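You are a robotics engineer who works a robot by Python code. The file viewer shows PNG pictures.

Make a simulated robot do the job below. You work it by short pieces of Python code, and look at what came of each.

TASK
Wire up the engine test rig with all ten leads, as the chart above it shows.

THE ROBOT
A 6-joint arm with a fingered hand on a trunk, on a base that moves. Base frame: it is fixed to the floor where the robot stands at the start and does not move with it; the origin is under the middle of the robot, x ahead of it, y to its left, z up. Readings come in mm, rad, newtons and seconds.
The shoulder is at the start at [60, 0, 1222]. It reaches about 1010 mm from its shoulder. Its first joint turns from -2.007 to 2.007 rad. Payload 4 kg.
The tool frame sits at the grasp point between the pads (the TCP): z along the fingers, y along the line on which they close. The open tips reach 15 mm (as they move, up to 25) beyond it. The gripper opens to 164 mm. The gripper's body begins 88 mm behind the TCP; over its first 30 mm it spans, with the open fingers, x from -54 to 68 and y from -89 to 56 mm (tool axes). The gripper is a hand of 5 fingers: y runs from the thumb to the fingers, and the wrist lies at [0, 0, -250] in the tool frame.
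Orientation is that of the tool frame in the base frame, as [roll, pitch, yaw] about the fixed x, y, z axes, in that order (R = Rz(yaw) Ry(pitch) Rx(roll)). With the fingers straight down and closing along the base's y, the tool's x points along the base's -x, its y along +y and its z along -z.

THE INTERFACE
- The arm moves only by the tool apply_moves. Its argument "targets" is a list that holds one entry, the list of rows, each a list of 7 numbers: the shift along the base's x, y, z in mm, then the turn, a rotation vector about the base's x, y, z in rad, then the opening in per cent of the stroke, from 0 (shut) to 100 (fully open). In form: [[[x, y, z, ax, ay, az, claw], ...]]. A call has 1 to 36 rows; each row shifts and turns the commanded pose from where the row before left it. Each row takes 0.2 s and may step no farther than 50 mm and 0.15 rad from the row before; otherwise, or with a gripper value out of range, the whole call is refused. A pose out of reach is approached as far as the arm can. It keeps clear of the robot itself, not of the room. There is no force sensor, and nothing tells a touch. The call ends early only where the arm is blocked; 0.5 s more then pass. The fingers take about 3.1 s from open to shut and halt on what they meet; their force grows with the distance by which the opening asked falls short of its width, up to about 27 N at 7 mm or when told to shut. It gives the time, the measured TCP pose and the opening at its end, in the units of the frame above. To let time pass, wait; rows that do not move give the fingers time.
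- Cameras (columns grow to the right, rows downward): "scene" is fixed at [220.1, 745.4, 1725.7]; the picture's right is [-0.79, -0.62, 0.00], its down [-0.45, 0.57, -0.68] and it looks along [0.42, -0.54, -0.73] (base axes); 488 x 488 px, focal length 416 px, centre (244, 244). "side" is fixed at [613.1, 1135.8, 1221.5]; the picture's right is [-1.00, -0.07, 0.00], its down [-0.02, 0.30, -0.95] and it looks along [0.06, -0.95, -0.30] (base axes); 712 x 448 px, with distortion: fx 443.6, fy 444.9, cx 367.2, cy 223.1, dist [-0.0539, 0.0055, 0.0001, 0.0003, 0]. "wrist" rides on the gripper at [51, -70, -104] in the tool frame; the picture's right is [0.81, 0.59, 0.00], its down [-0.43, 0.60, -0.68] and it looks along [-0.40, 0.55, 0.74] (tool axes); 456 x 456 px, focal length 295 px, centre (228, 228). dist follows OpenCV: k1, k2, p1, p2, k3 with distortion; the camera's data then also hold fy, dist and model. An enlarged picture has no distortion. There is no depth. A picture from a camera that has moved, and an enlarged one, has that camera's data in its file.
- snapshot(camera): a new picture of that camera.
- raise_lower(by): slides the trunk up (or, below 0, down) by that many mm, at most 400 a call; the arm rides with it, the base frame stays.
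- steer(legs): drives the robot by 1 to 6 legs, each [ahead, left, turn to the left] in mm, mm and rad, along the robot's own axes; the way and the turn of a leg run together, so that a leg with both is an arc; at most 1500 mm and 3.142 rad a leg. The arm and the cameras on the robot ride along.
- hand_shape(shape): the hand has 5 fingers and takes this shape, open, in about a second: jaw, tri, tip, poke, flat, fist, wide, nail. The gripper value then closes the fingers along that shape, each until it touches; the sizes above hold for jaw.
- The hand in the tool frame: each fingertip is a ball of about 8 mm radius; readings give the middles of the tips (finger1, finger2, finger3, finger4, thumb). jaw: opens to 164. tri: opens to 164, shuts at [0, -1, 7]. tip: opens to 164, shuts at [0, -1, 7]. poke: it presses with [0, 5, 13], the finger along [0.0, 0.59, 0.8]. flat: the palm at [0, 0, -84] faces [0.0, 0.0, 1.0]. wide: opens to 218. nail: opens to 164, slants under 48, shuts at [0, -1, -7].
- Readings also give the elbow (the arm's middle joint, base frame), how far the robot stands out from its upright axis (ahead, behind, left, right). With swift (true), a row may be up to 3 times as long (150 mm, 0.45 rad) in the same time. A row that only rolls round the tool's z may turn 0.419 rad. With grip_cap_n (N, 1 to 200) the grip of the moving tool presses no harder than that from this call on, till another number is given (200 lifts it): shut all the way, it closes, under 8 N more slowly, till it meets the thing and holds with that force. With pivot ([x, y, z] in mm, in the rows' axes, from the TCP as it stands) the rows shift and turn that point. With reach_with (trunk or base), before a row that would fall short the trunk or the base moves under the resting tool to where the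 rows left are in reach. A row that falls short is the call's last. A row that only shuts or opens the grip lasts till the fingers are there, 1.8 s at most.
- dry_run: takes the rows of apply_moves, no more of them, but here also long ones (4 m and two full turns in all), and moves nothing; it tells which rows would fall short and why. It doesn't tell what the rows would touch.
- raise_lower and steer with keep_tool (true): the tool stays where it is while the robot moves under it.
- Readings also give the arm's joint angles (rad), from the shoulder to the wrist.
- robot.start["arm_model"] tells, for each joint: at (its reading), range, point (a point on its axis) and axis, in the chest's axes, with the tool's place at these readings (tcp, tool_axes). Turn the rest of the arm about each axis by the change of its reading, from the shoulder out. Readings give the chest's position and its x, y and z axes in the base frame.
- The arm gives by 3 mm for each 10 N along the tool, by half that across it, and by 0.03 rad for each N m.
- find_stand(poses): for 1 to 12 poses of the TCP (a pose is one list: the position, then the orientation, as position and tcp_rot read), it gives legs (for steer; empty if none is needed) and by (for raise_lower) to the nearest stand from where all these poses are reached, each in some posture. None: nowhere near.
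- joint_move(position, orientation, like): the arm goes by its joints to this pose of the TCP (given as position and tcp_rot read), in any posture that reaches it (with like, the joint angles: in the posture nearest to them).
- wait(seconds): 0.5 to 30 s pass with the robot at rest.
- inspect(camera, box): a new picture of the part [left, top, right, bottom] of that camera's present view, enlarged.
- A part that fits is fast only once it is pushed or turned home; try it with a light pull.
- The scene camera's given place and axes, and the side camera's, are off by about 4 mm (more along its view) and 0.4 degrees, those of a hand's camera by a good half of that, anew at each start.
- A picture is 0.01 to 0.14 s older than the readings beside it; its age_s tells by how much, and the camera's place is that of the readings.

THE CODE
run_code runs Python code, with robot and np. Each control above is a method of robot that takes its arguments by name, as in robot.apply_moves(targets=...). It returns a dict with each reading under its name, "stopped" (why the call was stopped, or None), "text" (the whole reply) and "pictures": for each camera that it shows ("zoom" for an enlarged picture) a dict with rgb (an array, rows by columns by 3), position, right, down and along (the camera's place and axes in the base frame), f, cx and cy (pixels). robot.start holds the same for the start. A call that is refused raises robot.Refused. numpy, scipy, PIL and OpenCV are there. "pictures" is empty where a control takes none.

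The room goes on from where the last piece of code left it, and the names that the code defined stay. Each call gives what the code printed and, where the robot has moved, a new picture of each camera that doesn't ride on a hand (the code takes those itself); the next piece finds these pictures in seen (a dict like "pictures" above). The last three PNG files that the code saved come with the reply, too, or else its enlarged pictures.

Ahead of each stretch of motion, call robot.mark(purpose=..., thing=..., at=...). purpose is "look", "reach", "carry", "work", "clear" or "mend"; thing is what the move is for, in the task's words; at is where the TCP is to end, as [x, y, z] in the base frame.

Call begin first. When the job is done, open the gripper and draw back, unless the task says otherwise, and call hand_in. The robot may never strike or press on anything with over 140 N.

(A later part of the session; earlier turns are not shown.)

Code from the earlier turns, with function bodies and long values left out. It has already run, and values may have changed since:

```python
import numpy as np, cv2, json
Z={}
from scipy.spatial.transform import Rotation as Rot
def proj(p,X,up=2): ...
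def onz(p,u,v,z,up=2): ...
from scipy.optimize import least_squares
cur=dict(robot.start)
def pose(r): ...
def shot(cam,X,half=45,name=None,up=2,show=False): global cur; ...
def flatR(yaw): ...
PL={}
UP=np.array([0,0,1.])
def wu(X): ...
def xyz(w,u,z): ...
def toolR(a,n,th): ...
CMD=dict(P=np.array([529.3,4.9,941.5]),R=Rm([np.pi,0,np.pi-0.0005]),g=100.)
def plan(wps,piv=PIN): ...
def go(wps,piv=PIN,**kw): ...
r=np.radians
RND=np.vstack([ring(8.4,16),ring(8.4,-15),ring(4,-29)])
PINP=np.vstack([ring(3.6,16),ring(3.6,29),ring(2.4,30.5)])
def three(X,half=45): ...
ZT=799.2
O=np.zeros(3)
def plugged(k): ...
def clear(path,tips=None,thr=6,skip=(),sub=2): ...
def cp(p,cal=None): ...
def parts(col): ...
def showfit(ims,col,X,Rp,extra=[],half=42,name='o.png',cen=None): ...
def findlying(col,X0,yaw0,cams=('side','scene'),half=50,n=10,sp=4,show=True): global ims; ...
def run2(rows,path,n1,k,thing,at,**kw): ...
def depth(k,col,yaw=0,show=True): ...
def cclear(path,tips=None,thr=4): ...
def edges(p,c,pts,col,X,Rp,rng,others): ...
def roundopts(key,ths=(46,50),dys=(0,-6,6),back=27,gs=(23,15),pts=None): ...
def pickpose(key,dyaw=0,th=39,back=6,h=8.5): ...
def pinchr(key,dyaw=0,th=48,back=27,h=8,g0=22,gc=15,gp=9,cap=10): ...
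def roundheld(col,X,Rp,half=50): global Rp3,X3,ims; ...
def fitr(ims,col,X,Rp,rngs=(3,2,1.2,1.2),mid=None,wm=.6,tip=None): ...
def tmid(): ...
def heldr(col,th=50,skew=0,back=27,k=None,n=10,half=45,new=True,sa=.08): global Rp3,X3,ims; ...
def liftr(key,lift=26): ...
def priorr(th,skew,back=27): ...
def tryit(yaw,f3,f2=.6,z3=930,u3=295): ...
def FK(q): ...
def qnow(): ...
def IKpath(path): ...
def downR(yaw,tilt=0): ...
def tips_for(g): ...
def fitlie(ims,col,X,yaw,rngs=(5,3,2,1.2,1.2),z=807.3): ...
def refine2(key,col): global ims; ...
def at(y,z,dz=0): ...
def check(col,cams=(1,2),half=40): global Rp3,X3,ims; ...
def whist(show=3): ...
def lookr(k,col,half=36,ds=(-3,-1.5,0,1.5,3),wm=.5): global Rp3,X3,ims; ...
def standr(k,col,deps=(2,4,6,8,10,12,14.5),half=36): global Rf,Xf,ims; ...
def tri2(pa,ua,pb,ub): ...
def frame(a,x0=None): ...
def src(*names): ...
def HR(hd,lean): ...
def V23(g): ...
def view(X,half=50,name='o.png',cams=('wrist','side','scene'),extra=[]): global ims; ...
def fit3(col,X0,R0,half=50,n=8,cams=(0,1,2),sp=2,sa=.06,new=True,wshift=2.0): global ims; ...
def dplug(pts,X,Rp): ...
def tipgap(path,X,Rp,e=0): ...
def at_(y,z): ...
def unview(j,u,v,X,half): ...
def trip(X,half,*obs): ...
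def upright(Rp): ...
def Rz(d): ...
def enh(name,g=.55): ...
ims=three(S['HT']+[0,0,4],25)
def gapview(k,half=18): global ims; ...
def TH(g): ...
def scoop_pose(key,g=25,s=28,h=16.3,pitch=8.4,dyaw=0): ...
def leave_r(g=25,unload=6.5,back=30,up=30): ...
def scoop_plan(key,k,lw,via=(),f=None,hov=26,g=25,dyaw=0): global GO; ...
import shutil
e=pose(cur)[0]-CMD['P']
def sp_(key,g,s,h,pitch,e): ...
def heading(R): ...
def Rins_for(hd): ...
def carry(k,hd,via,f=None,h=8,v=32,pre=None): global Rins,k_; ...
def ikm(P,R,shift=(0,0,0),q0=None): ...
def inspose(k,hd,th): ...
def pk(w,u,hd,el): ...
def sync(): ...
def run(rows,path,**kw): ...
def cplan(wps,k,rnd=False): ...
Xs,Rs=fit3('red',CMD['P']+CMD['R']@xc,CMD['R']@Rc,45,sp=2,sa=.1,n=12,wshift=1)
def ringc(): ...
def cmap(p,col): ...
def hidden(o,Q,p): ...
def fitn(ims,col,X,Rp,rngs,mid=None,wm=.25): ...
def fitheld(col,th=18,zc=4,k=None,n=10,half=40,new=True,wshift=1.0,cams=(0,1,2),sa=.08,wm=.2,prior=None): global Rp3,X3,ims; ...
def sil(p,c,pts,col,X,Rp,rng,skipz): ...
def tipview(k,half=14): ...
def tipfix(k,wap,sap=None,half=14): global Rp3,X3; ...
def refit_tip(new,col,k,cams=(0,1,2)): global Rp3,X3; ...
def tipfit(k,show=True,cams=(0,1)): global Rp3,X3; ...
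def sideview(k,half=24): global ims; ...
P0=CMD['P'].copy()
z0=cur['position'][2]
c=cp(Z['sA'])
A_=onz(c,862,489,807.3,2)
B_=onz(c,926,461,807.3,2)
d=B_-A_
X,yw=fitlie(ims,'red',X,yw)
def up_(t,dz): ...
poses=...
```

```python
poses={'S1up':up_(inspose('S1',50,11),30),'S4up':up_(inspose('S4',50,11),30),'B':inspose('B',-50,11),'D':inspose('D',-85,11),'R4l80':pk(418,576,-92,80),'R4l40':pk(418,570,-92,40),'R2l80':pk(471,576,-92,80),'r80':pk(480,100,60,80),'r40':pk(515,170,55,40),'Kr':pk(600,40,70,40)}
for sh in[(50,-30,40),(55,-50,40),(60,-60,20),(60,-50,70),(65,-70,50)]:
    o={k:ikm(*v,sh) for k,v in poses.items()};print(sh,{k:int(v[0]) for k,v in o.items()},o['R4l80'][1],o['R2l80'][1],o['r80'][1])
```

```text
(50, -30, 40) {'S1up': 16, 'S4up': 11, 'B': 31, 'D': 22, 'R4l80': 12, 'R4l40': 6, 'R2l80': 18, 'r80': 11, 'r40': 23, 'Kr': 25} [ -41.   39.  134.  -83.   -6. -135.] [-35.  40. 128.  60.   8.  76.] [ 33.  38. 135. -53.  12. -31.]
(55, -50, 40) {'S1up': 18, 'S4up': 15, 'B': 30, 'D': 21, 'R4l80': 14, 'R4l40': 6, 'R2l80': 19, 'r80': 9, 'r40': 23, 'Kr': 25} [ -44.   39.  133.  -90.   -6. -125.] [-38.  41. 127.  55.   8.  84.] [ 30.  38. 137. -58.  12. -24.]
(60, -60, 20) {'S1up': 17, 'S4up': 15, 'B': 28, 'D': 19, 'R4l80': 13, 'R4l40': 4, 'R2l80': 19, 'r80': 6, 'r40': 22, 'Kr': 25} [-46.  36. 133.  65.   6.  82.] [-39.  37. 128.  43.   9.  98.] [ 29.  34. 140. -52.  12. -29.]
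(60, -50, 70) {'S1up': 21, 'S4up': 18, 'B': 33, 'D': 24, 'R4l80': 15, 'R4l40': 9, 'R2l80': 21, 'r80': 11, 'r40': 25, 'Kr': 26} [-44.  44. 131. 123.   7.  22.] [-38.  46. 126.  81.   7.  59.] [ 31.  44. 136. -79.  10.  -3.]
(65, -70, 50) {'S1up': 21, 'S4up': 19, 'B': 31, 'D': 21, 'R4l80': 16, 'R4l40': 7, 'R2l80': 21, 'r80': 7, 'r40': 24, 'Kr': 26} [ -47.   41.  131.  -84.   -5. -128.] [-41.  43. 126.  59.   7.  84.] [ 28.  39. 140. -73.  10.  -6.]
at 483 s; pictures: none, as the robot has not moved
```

```python
def leave_ax(g=25,unload=5,back=26,up=48,dirn=None):
    hv=CMD['R'][:,1]*[1,1,0];hv/=np.linalg.norm(hv);P0=CMD['P'].copy()+[0,0,unload];e=(pose(cur)[0]-CMD['P'])*[1,1,0];b=-hv if dirn is None else dirn
    return [(P0,None,15,7),(P0+[0,0,3],None,g-2,6),(P0+[0,0,20]+3*b,None,g,17),(P0+[0,0,up]+back*b,None,g,20)]
def jshow(path,step=2):
    Q=np.degrees(IKpath(path));d=np.abs(np.diff(Q,axis=0)).max(1);print('max step',d.max().round(0),'at',d.argmax(),'J5',Q[:,4].round(0)[::step].tolist(),'J4',Q[:,3].round(0)[::step].tolist(),'J6 end',Q[-1,5].round(0),'J3 max',Q[:,2].max().round(0))
def scoop_pose(key,g=25,s=30.5,h=16.3,pitch=8.4,dyaw=0):
    X,yaw=PL[key];Rg=flatR(yaw+r(dyaw));Rt=toolR(Rg[:,2],Rg[:,1],r(90-pitch));Q=X+flatR(yaw)[:,2]*s;Q[2]=ZT+h;return Q-Rt@TH(g),Rt
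path=scoop_plan('R1r','A',leave_ax(),via=[xyz(690,660,975),xyz(560,520,950),xyz(505,280,905)],f=[.1,.42,.85]);jshow(path)
```

```text
30 {'pA/f2.7': (2.3, 2), 'pA/f3.7': (3.0, 2)} {} | pick {} {} would fall short: row 6 (row 6: joint 5 at its end (1 is at the shoulder); short by 18.0 mm and 0.0 rad; another posture of the arm reaches the last pose; with reach_with the robot looks for a place from which the rows are in reach)
fingertips at the last pose, as now bent (base frame): [[521.0, 78.0, 843.0], [532.0, 90.0, 840.0], [547.0, 77.0, 839.0], [537.0, 64.0, 843.0], [526.0, 68.0, 844.0]]
max step 19.0 at 5 J5 [78.0, 79.0, 83.0, 79.0, 71.0, 62.0, 55.0, 48.0, 44.0, 40.0, 37.0, 34.0, 32.0, 30.0, 28.0] J4 [-9.0, -9.0, -8.0, -8.0, -8.0, -8.0, -8.0, -8.0, -8.0, -9.0, -10.0, -11.0, -13.0, -15.0, -17.0] J6 end -57.0 J3 max 133.0
at 483 s; pictures: scene, side
```

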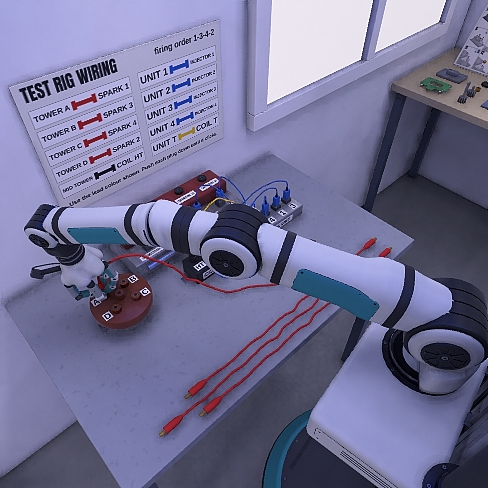

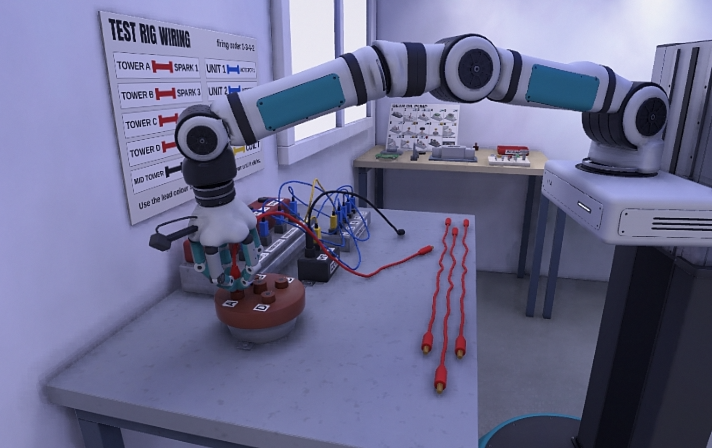

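```python
def tiltin(R,deg,P=None):
    P=CMD['P'] if P is None else P;d=(P-np.array(cur['chest position']))*[1,1,0];d/=np.linalg.norm(d);return Rot.from_rotvec(np.cross(d,UP)*r(deg)).as_matrix()@R
def leave_ax(g=25,unload=5,back=26,up=48,dirn=None,tilt=12):
    hv=CMD['R'][:,1]*[1,1,0];hv/=np.linalg.norm(hv);P0=CMD['P'].copy()+[0,0,unload];b=-hv if dirn is None else dirn;R=CMD['R']
    return [(P0,None,15,7),(P0+[0,0,3],None,g-2,6),(P0+[0,0,20]+3*b,tiltin(R,tilt*.4),g,18),(P0+[0,0,up]+back*b,tiltin(R,tilt),g,20)]
path=scoop_plan('R1r','A',leave_ax(back=30,up=46),via=[xyz(690,650,965),xyz(560,520,945),xyz(505,280,905)],f=[.1,.42,.85]);jshow(path)
```

```text
30 {'pA/f2.7': (2.1, 1), 'pA/f3.7': (-0.2, 1)} {} | pick {} {} every row is in reach
max step 12.0 at 1 J5 [78.0, 69.0, 61.0, 54.0, 49.0, 44.0, 40.0, 38.0, 36.0, 35.0, 34.0, 33.0, 32.0, 30.0, 28.0] J4 [-9.0, -9.0, -11.0, -11.0, -9.0, -8.0, -6.0, -4.0, -3.0, -2.0, -4.0, -6.0, -10.0, -14.0, -17.0] J6 end -57.0 J3 max 133.0
at 483 s; pictures: scene, side
```

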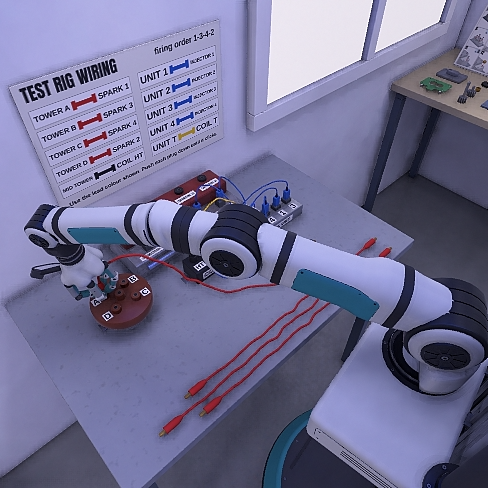

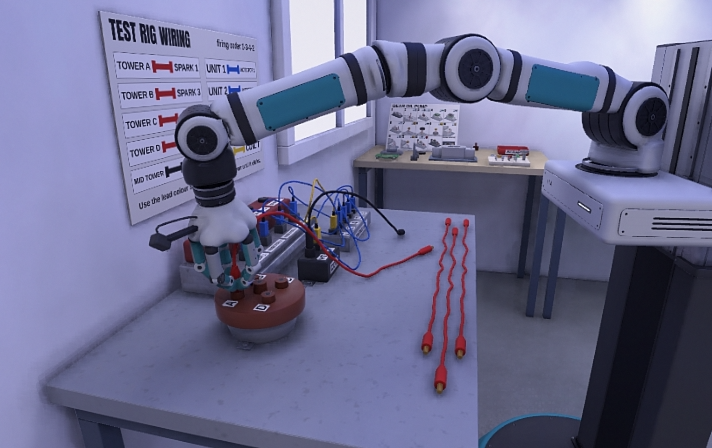

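```python
run2(*GO);depth('A','red');shutil.copy('o.png','d.png')
def refine3(key,col):
    global ims
    X,yaw=PL[key];ims=three(X,45);a=flatR(yaw)[:,2];best=None
    for s0,l0 in((0,0),(4,0),(-4,0),(0,4),(0,-4),(8,0),(-8,0)):
        X1,y1=fitlie(ims[:1],col,X+s0*a+l0*flatR(yaw)[:,0],yaw);c=cp(ims[0]);sc=sum(len(edges(ims[0],c,pts,cc,X1,flatR(y1),.5,oth)) for pts,cc,oth in parts(col))
        if best is None or sc>best[0]: best=(sc,X1,y1)
    PL[key]=best[1:];print(best[0],'moved',wu(PL[key][0])-wu(X),round(np.degrees(PL[key][1]-yaw),1))
    P,R=pose(cur);showfit(ims,col,PL[key][0],flatR(PL[key][1]),[(P+R@t,(255,0,0)) for t in np.array(cur['fingertips'])],half=55)
refine3('R1r','red')
```

```text
t 484.1 err [0.3 1.1 0.2] [-0.01, -0.25, -0.18] w 41.0
t 490.2 err [1.3 0.7 0.3] [-0.04, -0.04, -0.09] w 41.0
fit n [96, 23] mad 0.05 X(wu) [793.4 606.2 898.4] axis [0.001, -0.003, -1.0]
A tip-socket (w,u,z) [  0.2  -0.5 -13.3] lean w,u deg [ 0.1 -0.2] 
107 moved [-0.2 -2.5  0. ] 0.5
at 490 s; pictures: scene, side, d.png, o.png
```

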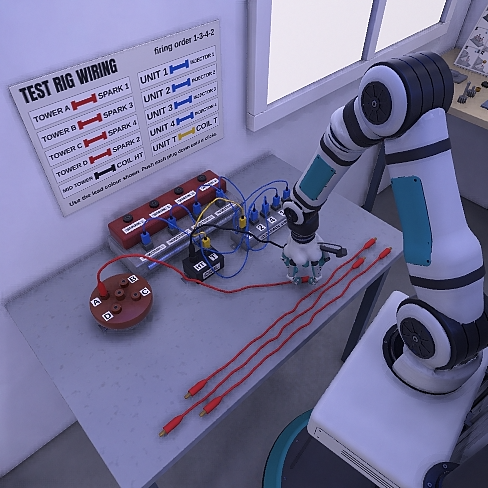

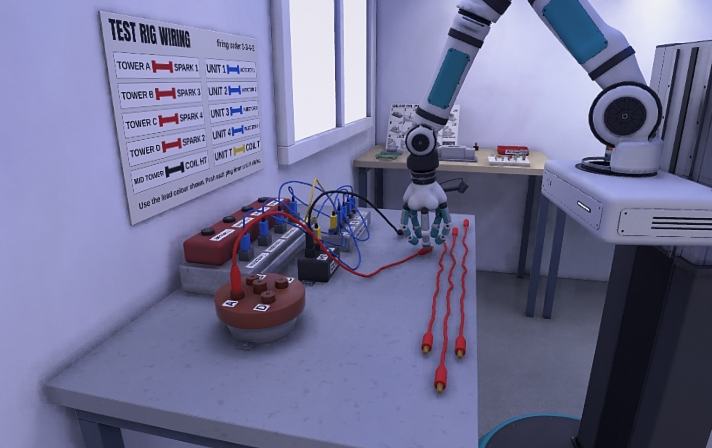

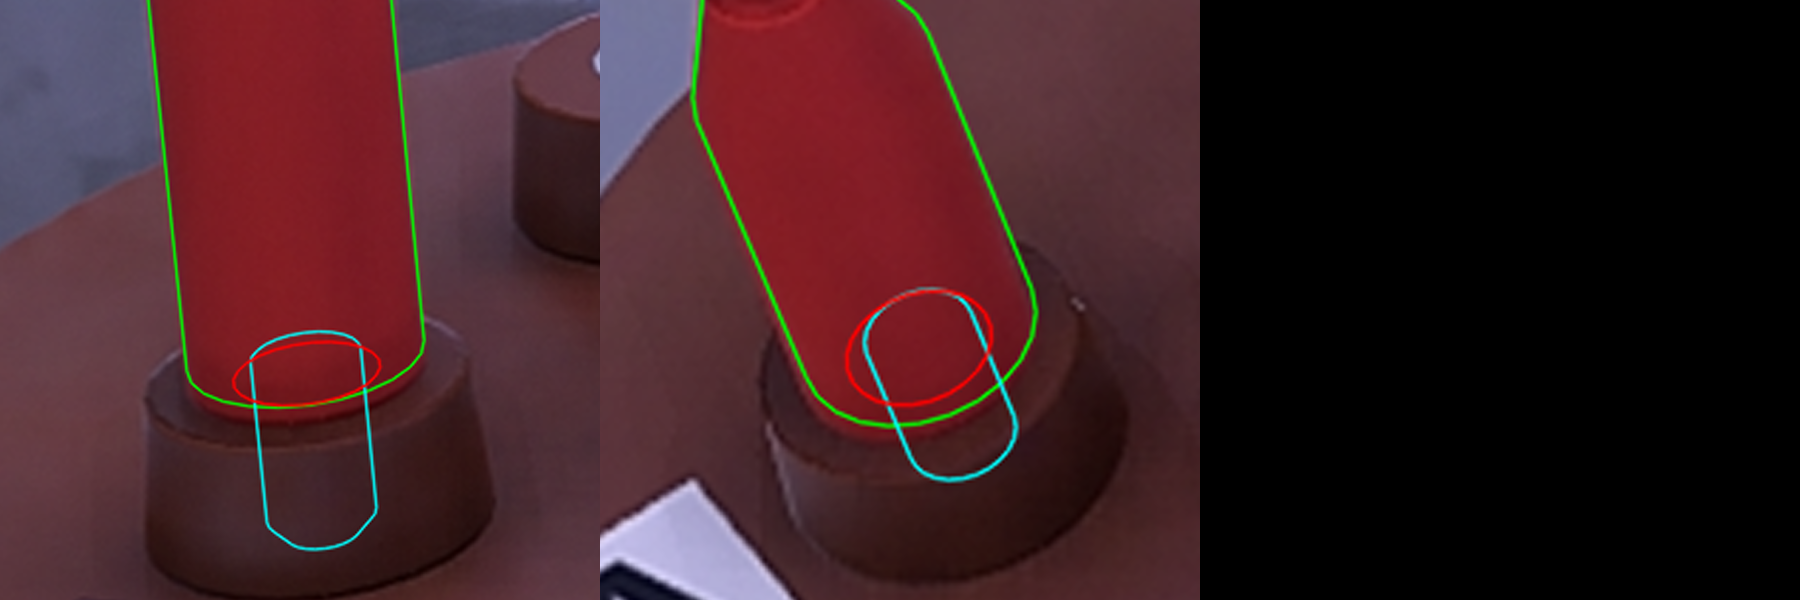

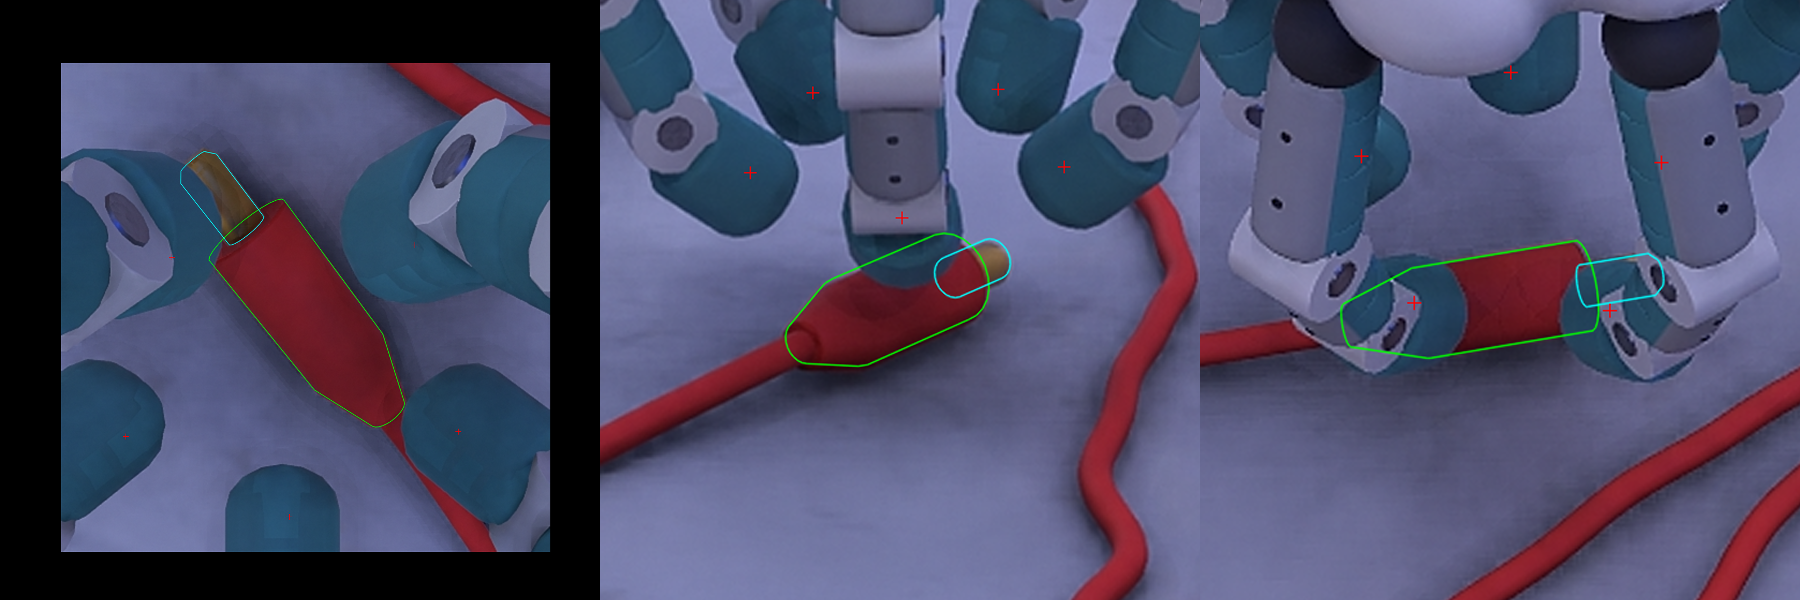

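```python
def scoop1(key,col,s=30.6,h=15.4,dyaw=0,gend=19.5,look=True):
    global Xs,Rs,e
    e=pose(cur)[0]-CMD['P']
    def w(g,s_,h_,pitch,v): p,Rr=scoop_pose(key,g,s=s_,h=h_,pitch=pitch,dyaw=dyaw);return (p-e,Rr,g,v)
    go([w(25,s-.3,h+7,8.4,10),w(25,s,h,8.6,2.4),w(gend,s+.7,h,10.5,1.2),(None,None,gend,2)],O,grip_cap_n=1);print(cur['fingertips'])
    X0=PL[key][0];R0=flatR(PL[key][1]);Rs=Rot.from_rotvec(-R0[:,0]*r(16)).as_matrix()@R0;Xs=X0+[0,0,4.5]+R0[:,2]*3
    if look: lookw(col)
def lookw(col,n=6,sa=.05):
    global Xs,Rs,ims
    ims=three(Xs,50);P,R=pose(cur);rs=np.random.RandomState(0);best=None
    for i in range(n):
        X1,R1,sc=fitr(ims,col,Xs+rs.randn(3)*1.5*(i>0),Rot.from_rotvec(rs.randn(3)*sa*(i>0)).as_matrix()@Rs,rngs=(4,3,2,1.2,1.2))
        if best is None or sum(sc)>best[0]: best=(sum(sc),X1,R1,sc)
    Xs,Rs=best[1:3];y=np.cross(Rs[:,2],R[:,0]);y/=np.linalg.norm(y);Rs=np.stack([np.cross(y,Rs[:,2]),y,Rs[:,2]],1);a=R.T@Rs[:,2]
    print(best[3],'tilt %.1f h %.1f theta %.1f'%(-np.degrees(np.arcsin(Rs[2,2])),Xs[2]-ZT,np.degrees(np.arctan2(-a[1],a[2]))),'tips in plug',[(Rs.T@(P+R@t-Xs)).round(1).tolist() for t in np.array(cur['fingertips'])],'tips h',[float(round((P+R@t)[2]-ZT,1)) for t in np.array(cur['fingertips'])])
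    showfit(ims,col,Xs,Rs,[(P+R@t,(255,0,0)) for t in np.array(cur['fingertips'])],half=45)
scoop1('R1r','red')
```

```text
t 492.7 err [0.2 1.8 2.9] [-0.15, -0.24, 0.08] w 38.6
[[25.2, -8.2, 6.0], [14.9, 22.0, 5.8], [-14.4, 20.8, 6.1], [-24.7, -8.4, 5.8], [-0.2, -27.1, 6.8]]
[76, 25, 63] tilt 2.0 h 8.7 theta 77.5 tips in plug [[26.7, -7.8, 13.6], [16.7, -1.5, -16.0], [-12.6, -1.5, -15.1], [-23.2, -8.1, 13.2], [1.1, -11.1, 32.0]] tips h [16.0, 10.7, 10.8, 16.4, 18.7]
at 493 s; pictures: scene, side, o.png
```

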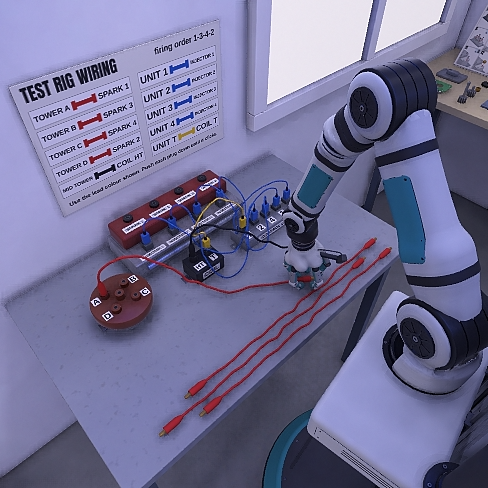

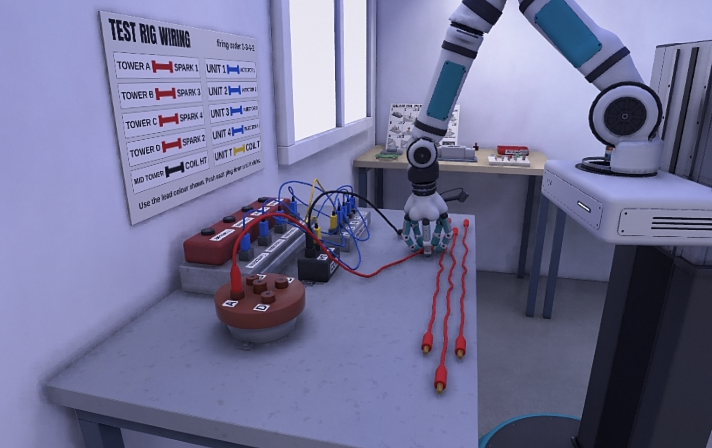

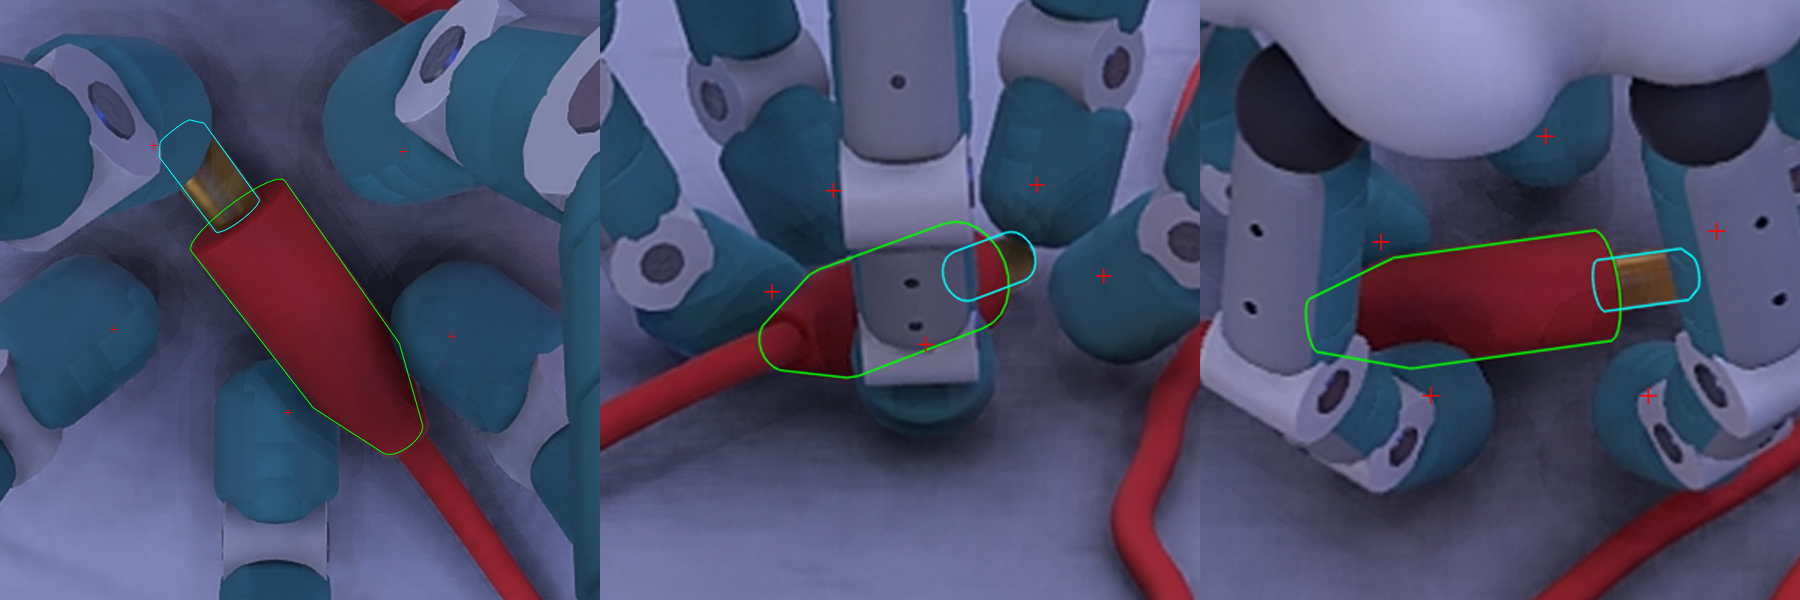

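```python
e=np.array([.5,1.5,.3]);key='R1r'
def w_(key,g,s_,h_,pitch,v,dyaw=0): p,Rr=scoop_pose(key,g,s=s_,h=h_,pitch=pitch,dyaw=dyaw);return (p-e,Rr,g,v)
robot.mark(purpose='mend',thing='red lead, second plug',at=w_(key,25,29,16.3,6,1)[0].round(0).tolist())
go([w_(key,25,30,21.5,8,3.5),w_(key,25,27.3,21,6,3),w_(key,25,29,16.3,5.5,1.7)],O,grip_cap_n=8)
X0=PL[key][0];R0=flatR(PL[key][1]);Rs=Rot.from_rotvec(-R0[:,0]*r(15)).as_matrix()@R0;Xs=X0+[0,0,4.5]+R0[:,2]*3;lookw('red')
```

```text
t 494.6 err [0.2 1.1 1. ] [-0.22, -0.12, 0.03] w 42.1
[74, 18, 64] tilt 4.5 h 11.4 theta 79.9 tips in plug [[25.0, -5.5, 8.3], [14.2, -0.3, -23.2], [-18.2, -0.3, -23.4], [-29.4, -6.0, 6.5], [-1.8, -7.7, 27.6]] tips h [16.2, 13.5, 13.5, 16.9, 16.9]
at 495 s; pictures: scene, side, o.png
```

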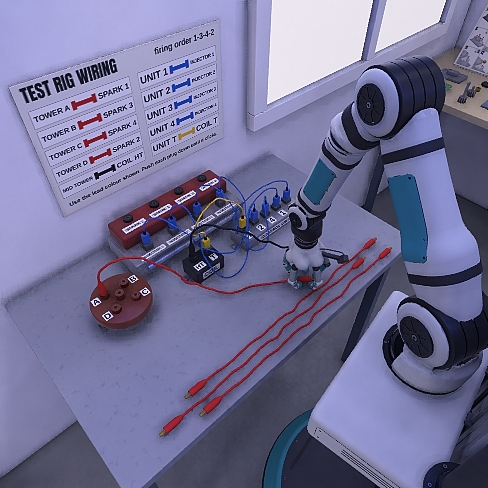

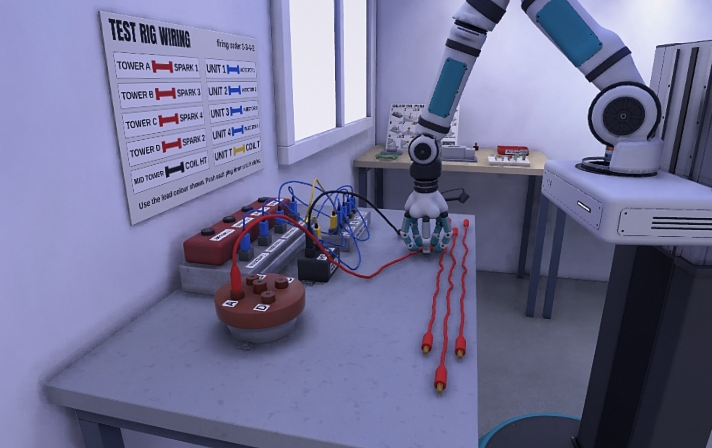

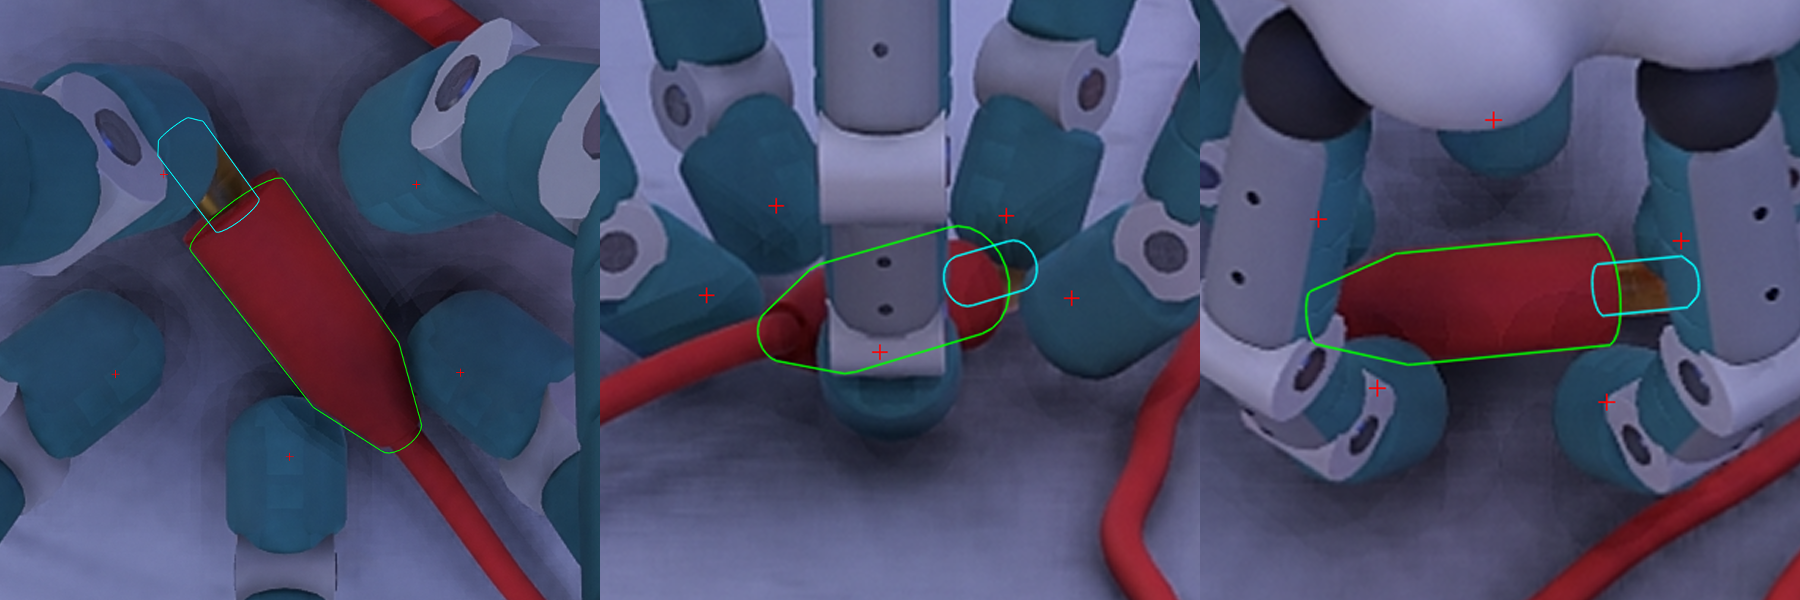

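```python
def lookw(col,n=5,sa=.06,new=True):
    "tilt from the fixed cameras; place among the fingers from the wrist camera"
    global Xs,Rs,ims
    if new: ims=three(Xs,50)
    P,R=pose(cur);rs=np.random.RandomState(0);best=None
    for i in range(n):
        X=Xs+rs.randn(3)*1.5*(i>0);R1=Rot.from_rotvec(rs.randn(3)*sa*(i>0)).as_matrix()@Rs;ims[0].pop('shift',None)
        for rng in((4,3),(2,1.2),(1,)):
            X,R1,sc=fitn(ims[1:],col,X,R1,rng)
        if best is None or sum(sc)>best[0]: best=(sum(sc),X,R1,sc)
    Xw,Rs=best[1:3];y=np.cross(Rs[:,2],R[:,0]);y/=np.linalg.norm(y);Rs=np.stack([np.cross(y,Rs[:,2]),y,Rs[:,2]],1);a=R.T@Rs[:,2]
    c=cp(ims[0]);d=np.zeros(3)
    for rng in(4,3,2,1.2):
        E=[e_ for e_ in(sil(ims[0],c,RND,col,Xw+d,Rs,rng,-29),sil(ims[0],c,PINP,'brass',Xw+d,Rs,rng,16)) if e_ is not None]
        if E: d=d+np.r_[least_squares(lambda x:np.concatenate([((proj(c,e_[0]@Rs.T+Xw+d+[x[0],x[1],0],1)-e_[2])*e_[1]).sum(1)/e_[3] for e_ in E]+[x*.05]),[0,0],loss='cauchy',f_scale=max(.3,rng/4)).x,0]
    Xs=Xw+d;ims[0]['shift']=-d
    print(best[3],'hand offset',wu(d),'tilt %.1f h %.1f theta %.1f skew %.1f'%(-np.degrees(np.arcsin(Rs[2,2])),Xs[2]-ZT,np.degrees(np.arctan2(-a[1],a[2])),np.degrees(np.arcsin(a[0]))),'tips in plug',[(Rs.T@(P+R@t-Xs)).round(1).tolist() for t in np.array(cur['fingertips'])],'tips h',[float(round((P+R@t)[2]-ZT,1)) for t in np.array(cur['fingertips'])])
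    showfit(ims,col,Xw,Rs,[(P+R@t-d,(255,0,0)) for t in np.array(cur['fingertips'])],half=45)
Rs=Rot.from_rotvec(-R0[:,0]*r(15)).as_matrix()@R0;Xs=X0+[0,0,4]+R0[:,2]*1;lookw('red',new=False)
```

```text
[42, 0, 92, 7] hand offset [-0.8  0.4  0. ] tilt 7.3 h 9.5 theta 77.1 skew 0.9 tips in plug [[25.7, -7.6, 6.6], [14.7, -0.9, -24.4], [-17.7, -0.9, -24.3], [-28.7, -8.1, 5.3], [-1.0, -10.8, 26.1]] tips h [16.2, 13.5, 13.5, 16.9, 16.9]
at 495 s; pictures: o.png
```

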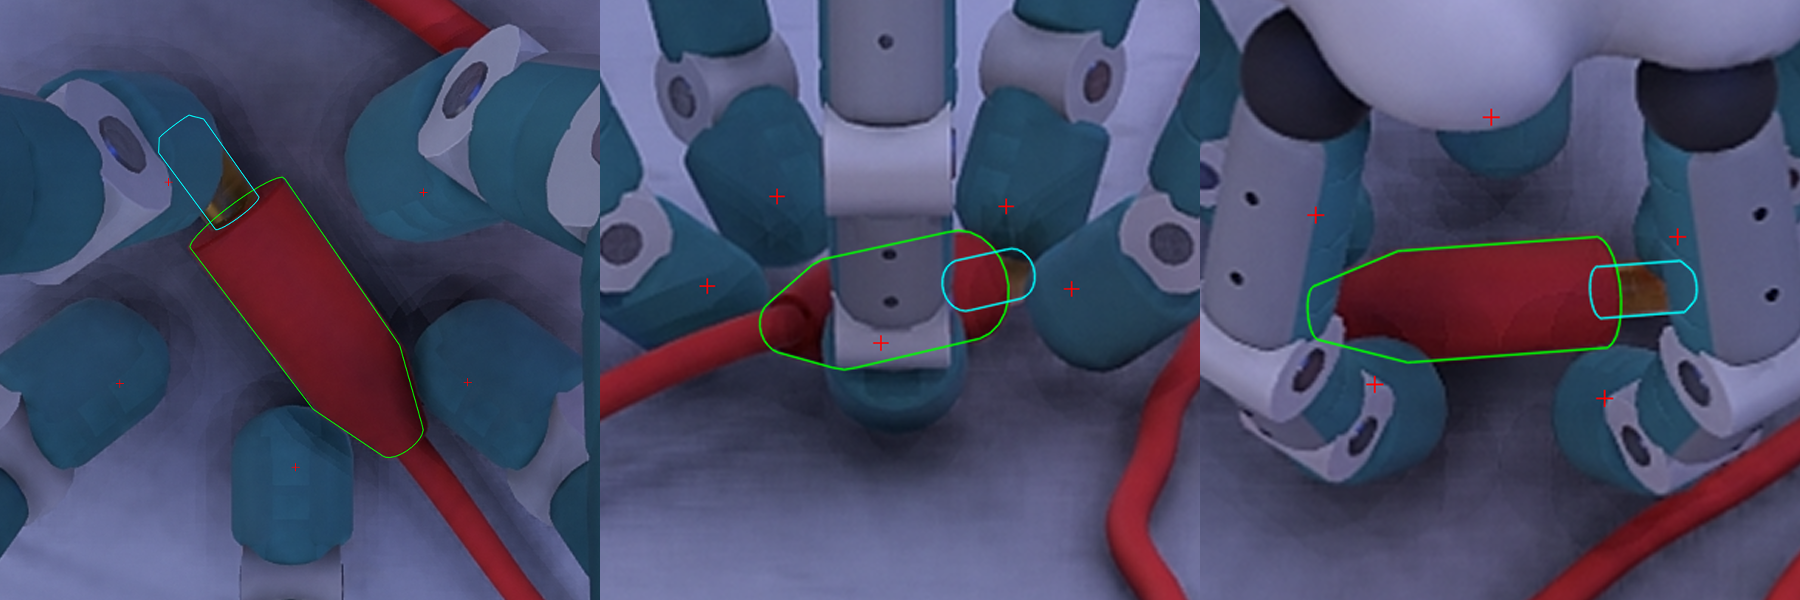

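```python
go([(CMD['P']+[0,0,-2.2]+CMD['R'][:,0]*.8,None,25,1.2)],O)
Rs=Rot.from_rotvec(-Rs[:,0]*r(7)).as_matrix()@Rs;Xs=Xs+[0,0,2];lookw('red')
```

```text
t 495.2 err [-0.2  1.2  1.2] [-0.18, -0.07, 0.03] w 41.4
[43, 0, 118, 7] hand offset [-0.2  0.9  0. ] tilt 16.1 h 11.6 theta 68.3 skew 2.2 tips in plug [[27.2, -4.4, 6.7], [18.3, 7.8, -23.8], [-15.5, 6.8, -23.9], [-27.1, -4.8, 4.1], [0.2, -11.7, 26.2]] tips h [14.2, 10.9, 11.5, 14.8, 15.6]
at 496 s; pictures: scene, side, o.png
```

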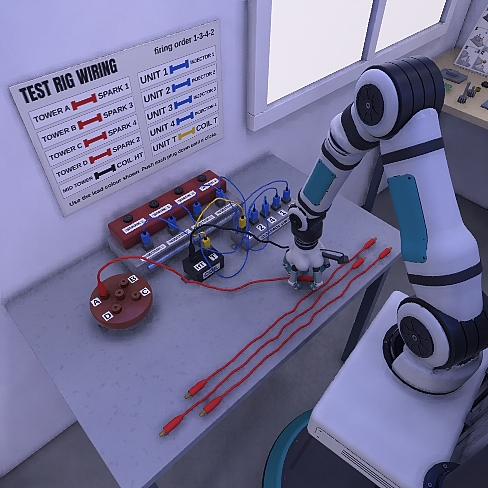

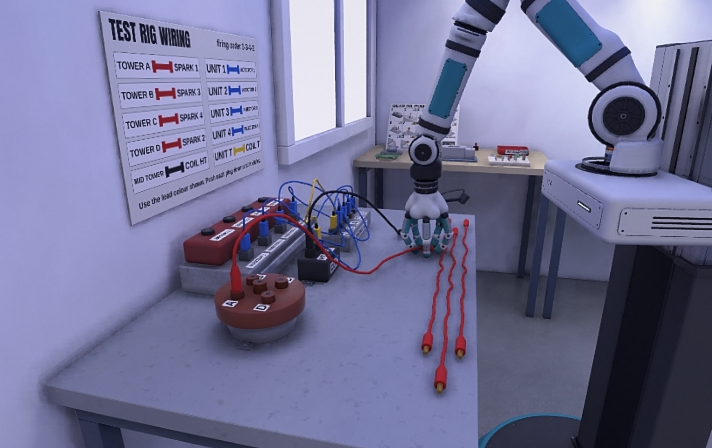

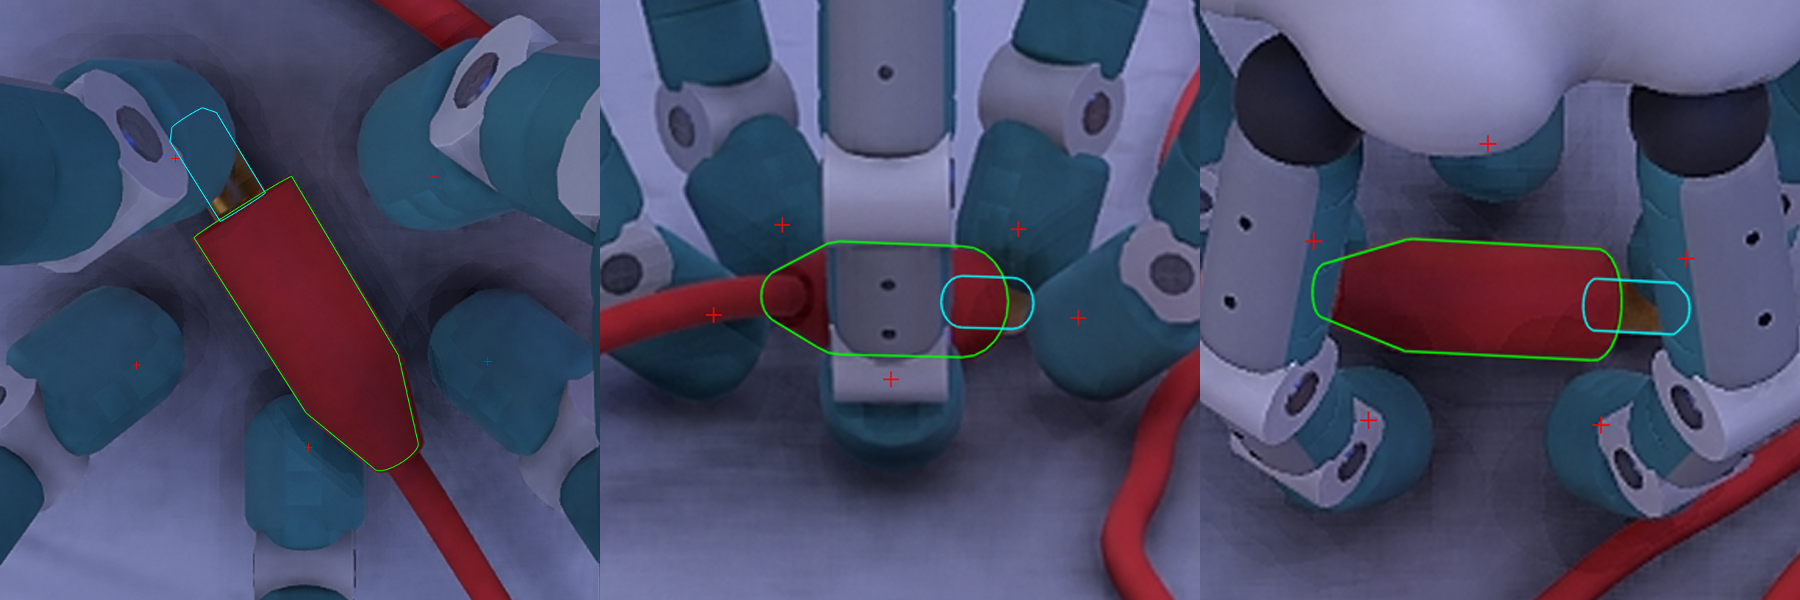

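```python
def cradle(key,g=20,dp=2.5,fw=1.0):
    a=flatR(PL[key][1])[:,2];g0=CMD['g'];Q=CMD['P']+CMD['R']@TH(g0);R1=Rot.from_rotvec(CMD['R'][:,0]*r(dp)).as_matrix()@CMD['R']
    assert (R1[:,2]@a)>(CMD['R'][:,2]@a)
    return [(Q+a*fw-R1@TH(g),R1,g,1.3),(None,None,g,2)]
go(cradle('R1r'),O,grip_cap_n=8);print(cur['fingertips']);lookw('red')
```

```text
t 497.0 err [ 0.4 -0.2  2. ] [0.16, 0.01, 0.03] w 31.4
[[14.5, -5.4, 2.7], [10.0, 13.2, 3.0], [-11.7, 14.0, 2.3], [-13.9, -4.9, 2.1], [0.3, -19.5, 4.9]]
[30, 0, 40, 0] hand offset [2.5 0.6 0. ] tilt 23.8 h 15.3 theta 58.2 skew 5.4 tips in plug [[14.6, -7.5, 13.2], [11.6, 2.6, -2.8], [-9.9, 2.4, -5.9], [-13.6, -7.7, 9.8], [-0.7, -13.0, 24.9]] tips h [17.4, 14.5, 15.1, 17.9, 17.1]
at 498 s; pictures: scene, side, o.png
```

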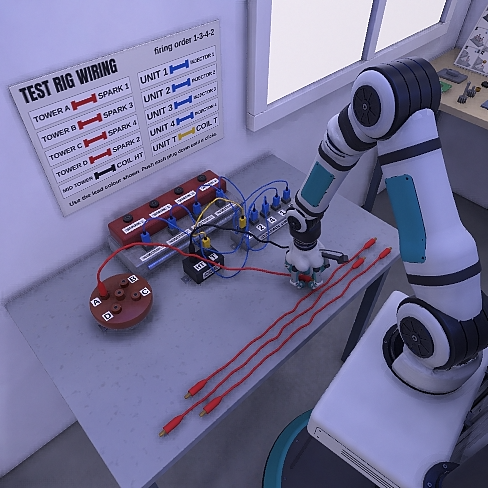

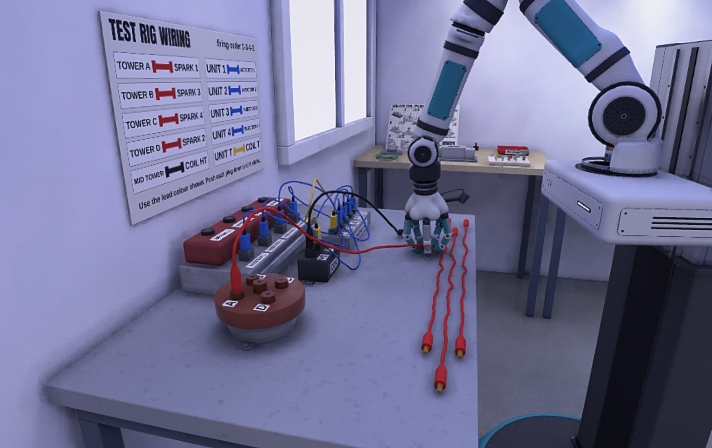

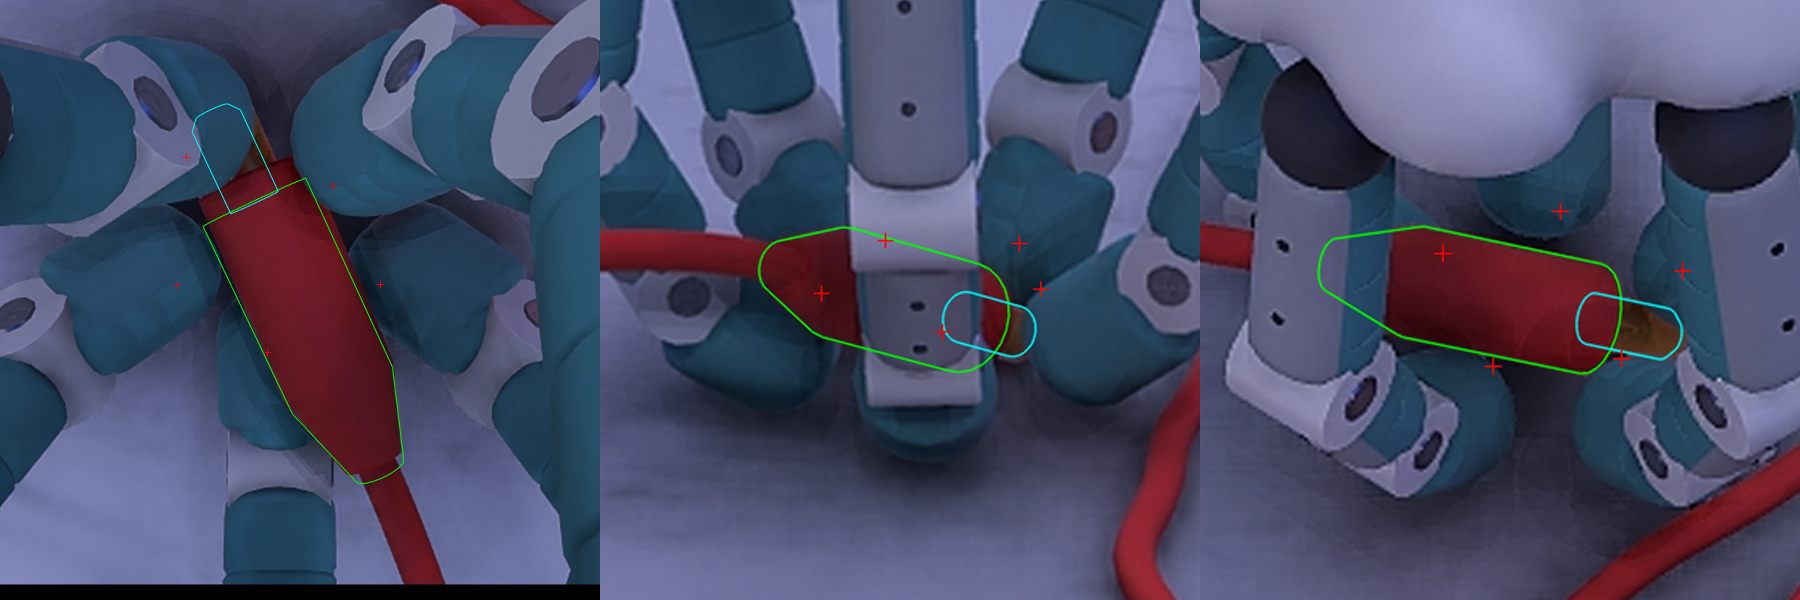

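```python
a0=flatR(PL['R1r'][1])[:,2];Q=CMD['P']+CMD['R']@V23(20)
go([(Q+[0,0,2]+a0*1.5,toolR(a0,-UP,r(73)),20,1.5),(Q+[0,0,2]-a0*2,toolR(a0,-UP,r(58)),20,2)],V23(20),grip_cap_n=1);print(cur['fingertips'])
R0=flatR(PL['R1r'][1]);Rs=Rot.from_rotvec(-R0[:,0]*r(10)).as_matrix()@R0;Xs=Xs-a0*2+[0,0,1];lookw('red',n=8,sa=.15)
```

```text
t 499.6 err [0.  1.1 0.3] [-0.0, 0.0, -0.03] w 31.8
[[22.4, -6.9, 7.8], [13.8, 18.8, 5.5], [-13.8, 19.4, 6.8], [-22.6, -6.6, 4.9], [-0.3, -22.7, 7.3]]
[38, 2, 17, 24] hand offset [-0.4  0.5  0. ] tilt -7.2 h 17.1 theta 65.5 skew 15.4 tips in plug [[15.5, -4.5, 19.2], [13.7, 4.1, -6.5], [-13.0, 5.5, -13.9], [-27.5, -7.0, 5.9], [-10.2, -11.5, 26.9]] tips h [23.4, 11.8, 10.4, 25.7, 32.2]
at 500 s; pictures: scene, side, o.png
```

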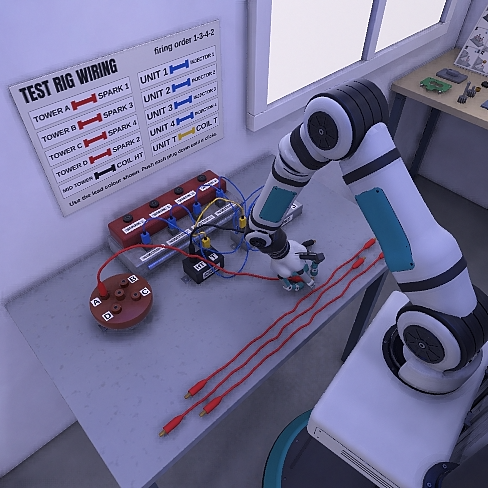

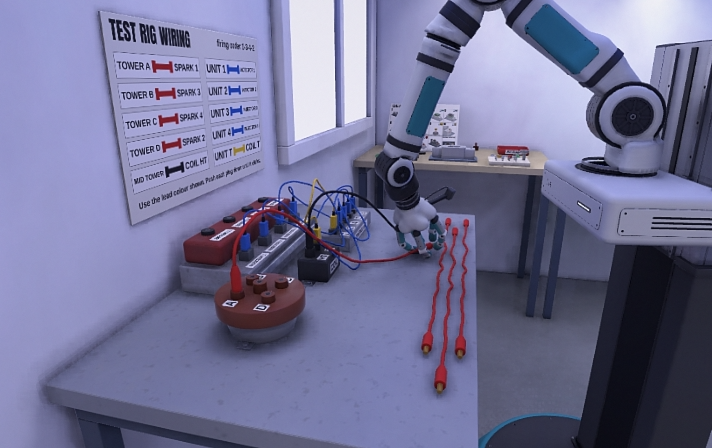

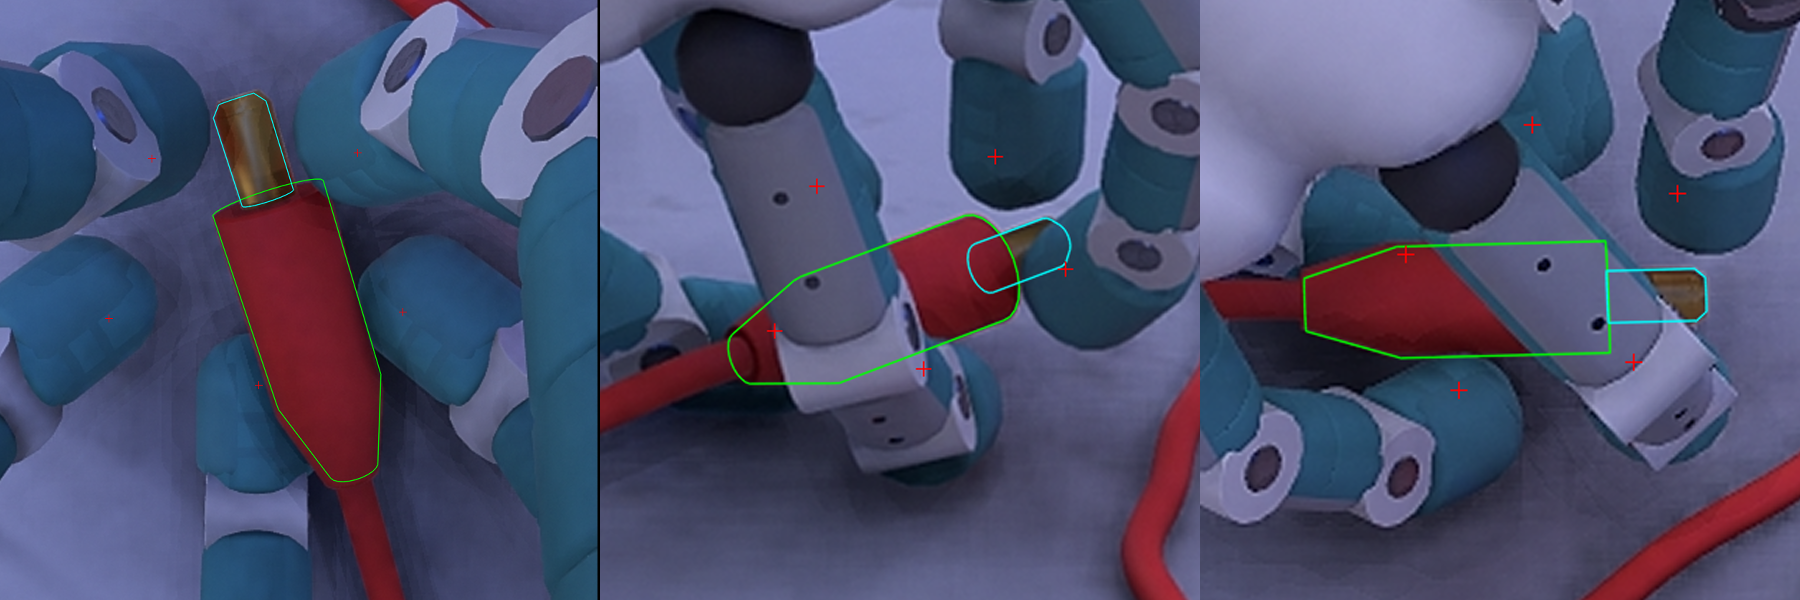

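```python
yw=np.arctan2(Rs[1,2],Rs[0,2]);print(np.degrees(yw)+9,np.degrees(PL['R1r'][1])+9)
a1=flatR(yw+r(1.5)*np.sign(yw-PL['R1r'][1]))[:,2];Q=CMD['P']+CMD['R']@V23(20)
rows,path=plan([(Q+[0,0,0]-a1*5,toolR(a1,-UP,r(41)),20,1.3)],V23(20));print(clear(path,None,4),cclear(path),len(rows));jshow(path,1)
run(rows,path);R0=flatR(yw);Rs=Rot.from_rotvec(-R0[:,0]*r(-7)).as_matrix()@R0;Xs=Xs-a1*5;lookw('red',n=8,sa=.1)
```

```text
-136.59982009557206 -121.05278745587415
{'table/f2.7': (0.7, 3), 'table/f3.7': (0.5, 1.5)} {} 4
max step 6.0 at 0 J5 [51.0, 57.0, 63.0, 69.0] J4 [-39.0, -37.0, -35.0, -33.0] J6 end -18.0 J3 max 114.0
t 501.4 err [ 2.1  1.8 -0.4] [-0.04, 0.07, 0.17] w 32.8
[62, 0, 49, 49] hand offset [-1.1  0.4  0. ] tilt -4.7 h 16.0 theta 45.7 skew 2.9 tips in plug [[23.7, -12.8, 6.4], [15.1, 5.8, -13.1], [-15.1, 4.7, -15.2], [-24.5, -13.6, 4.0], [-2.4, -25.3, 18.2]] tips h [29.2, 9.1, 10.2, 30.0, 42.7]
at 501 s; pictures: scene, side, o.png
```

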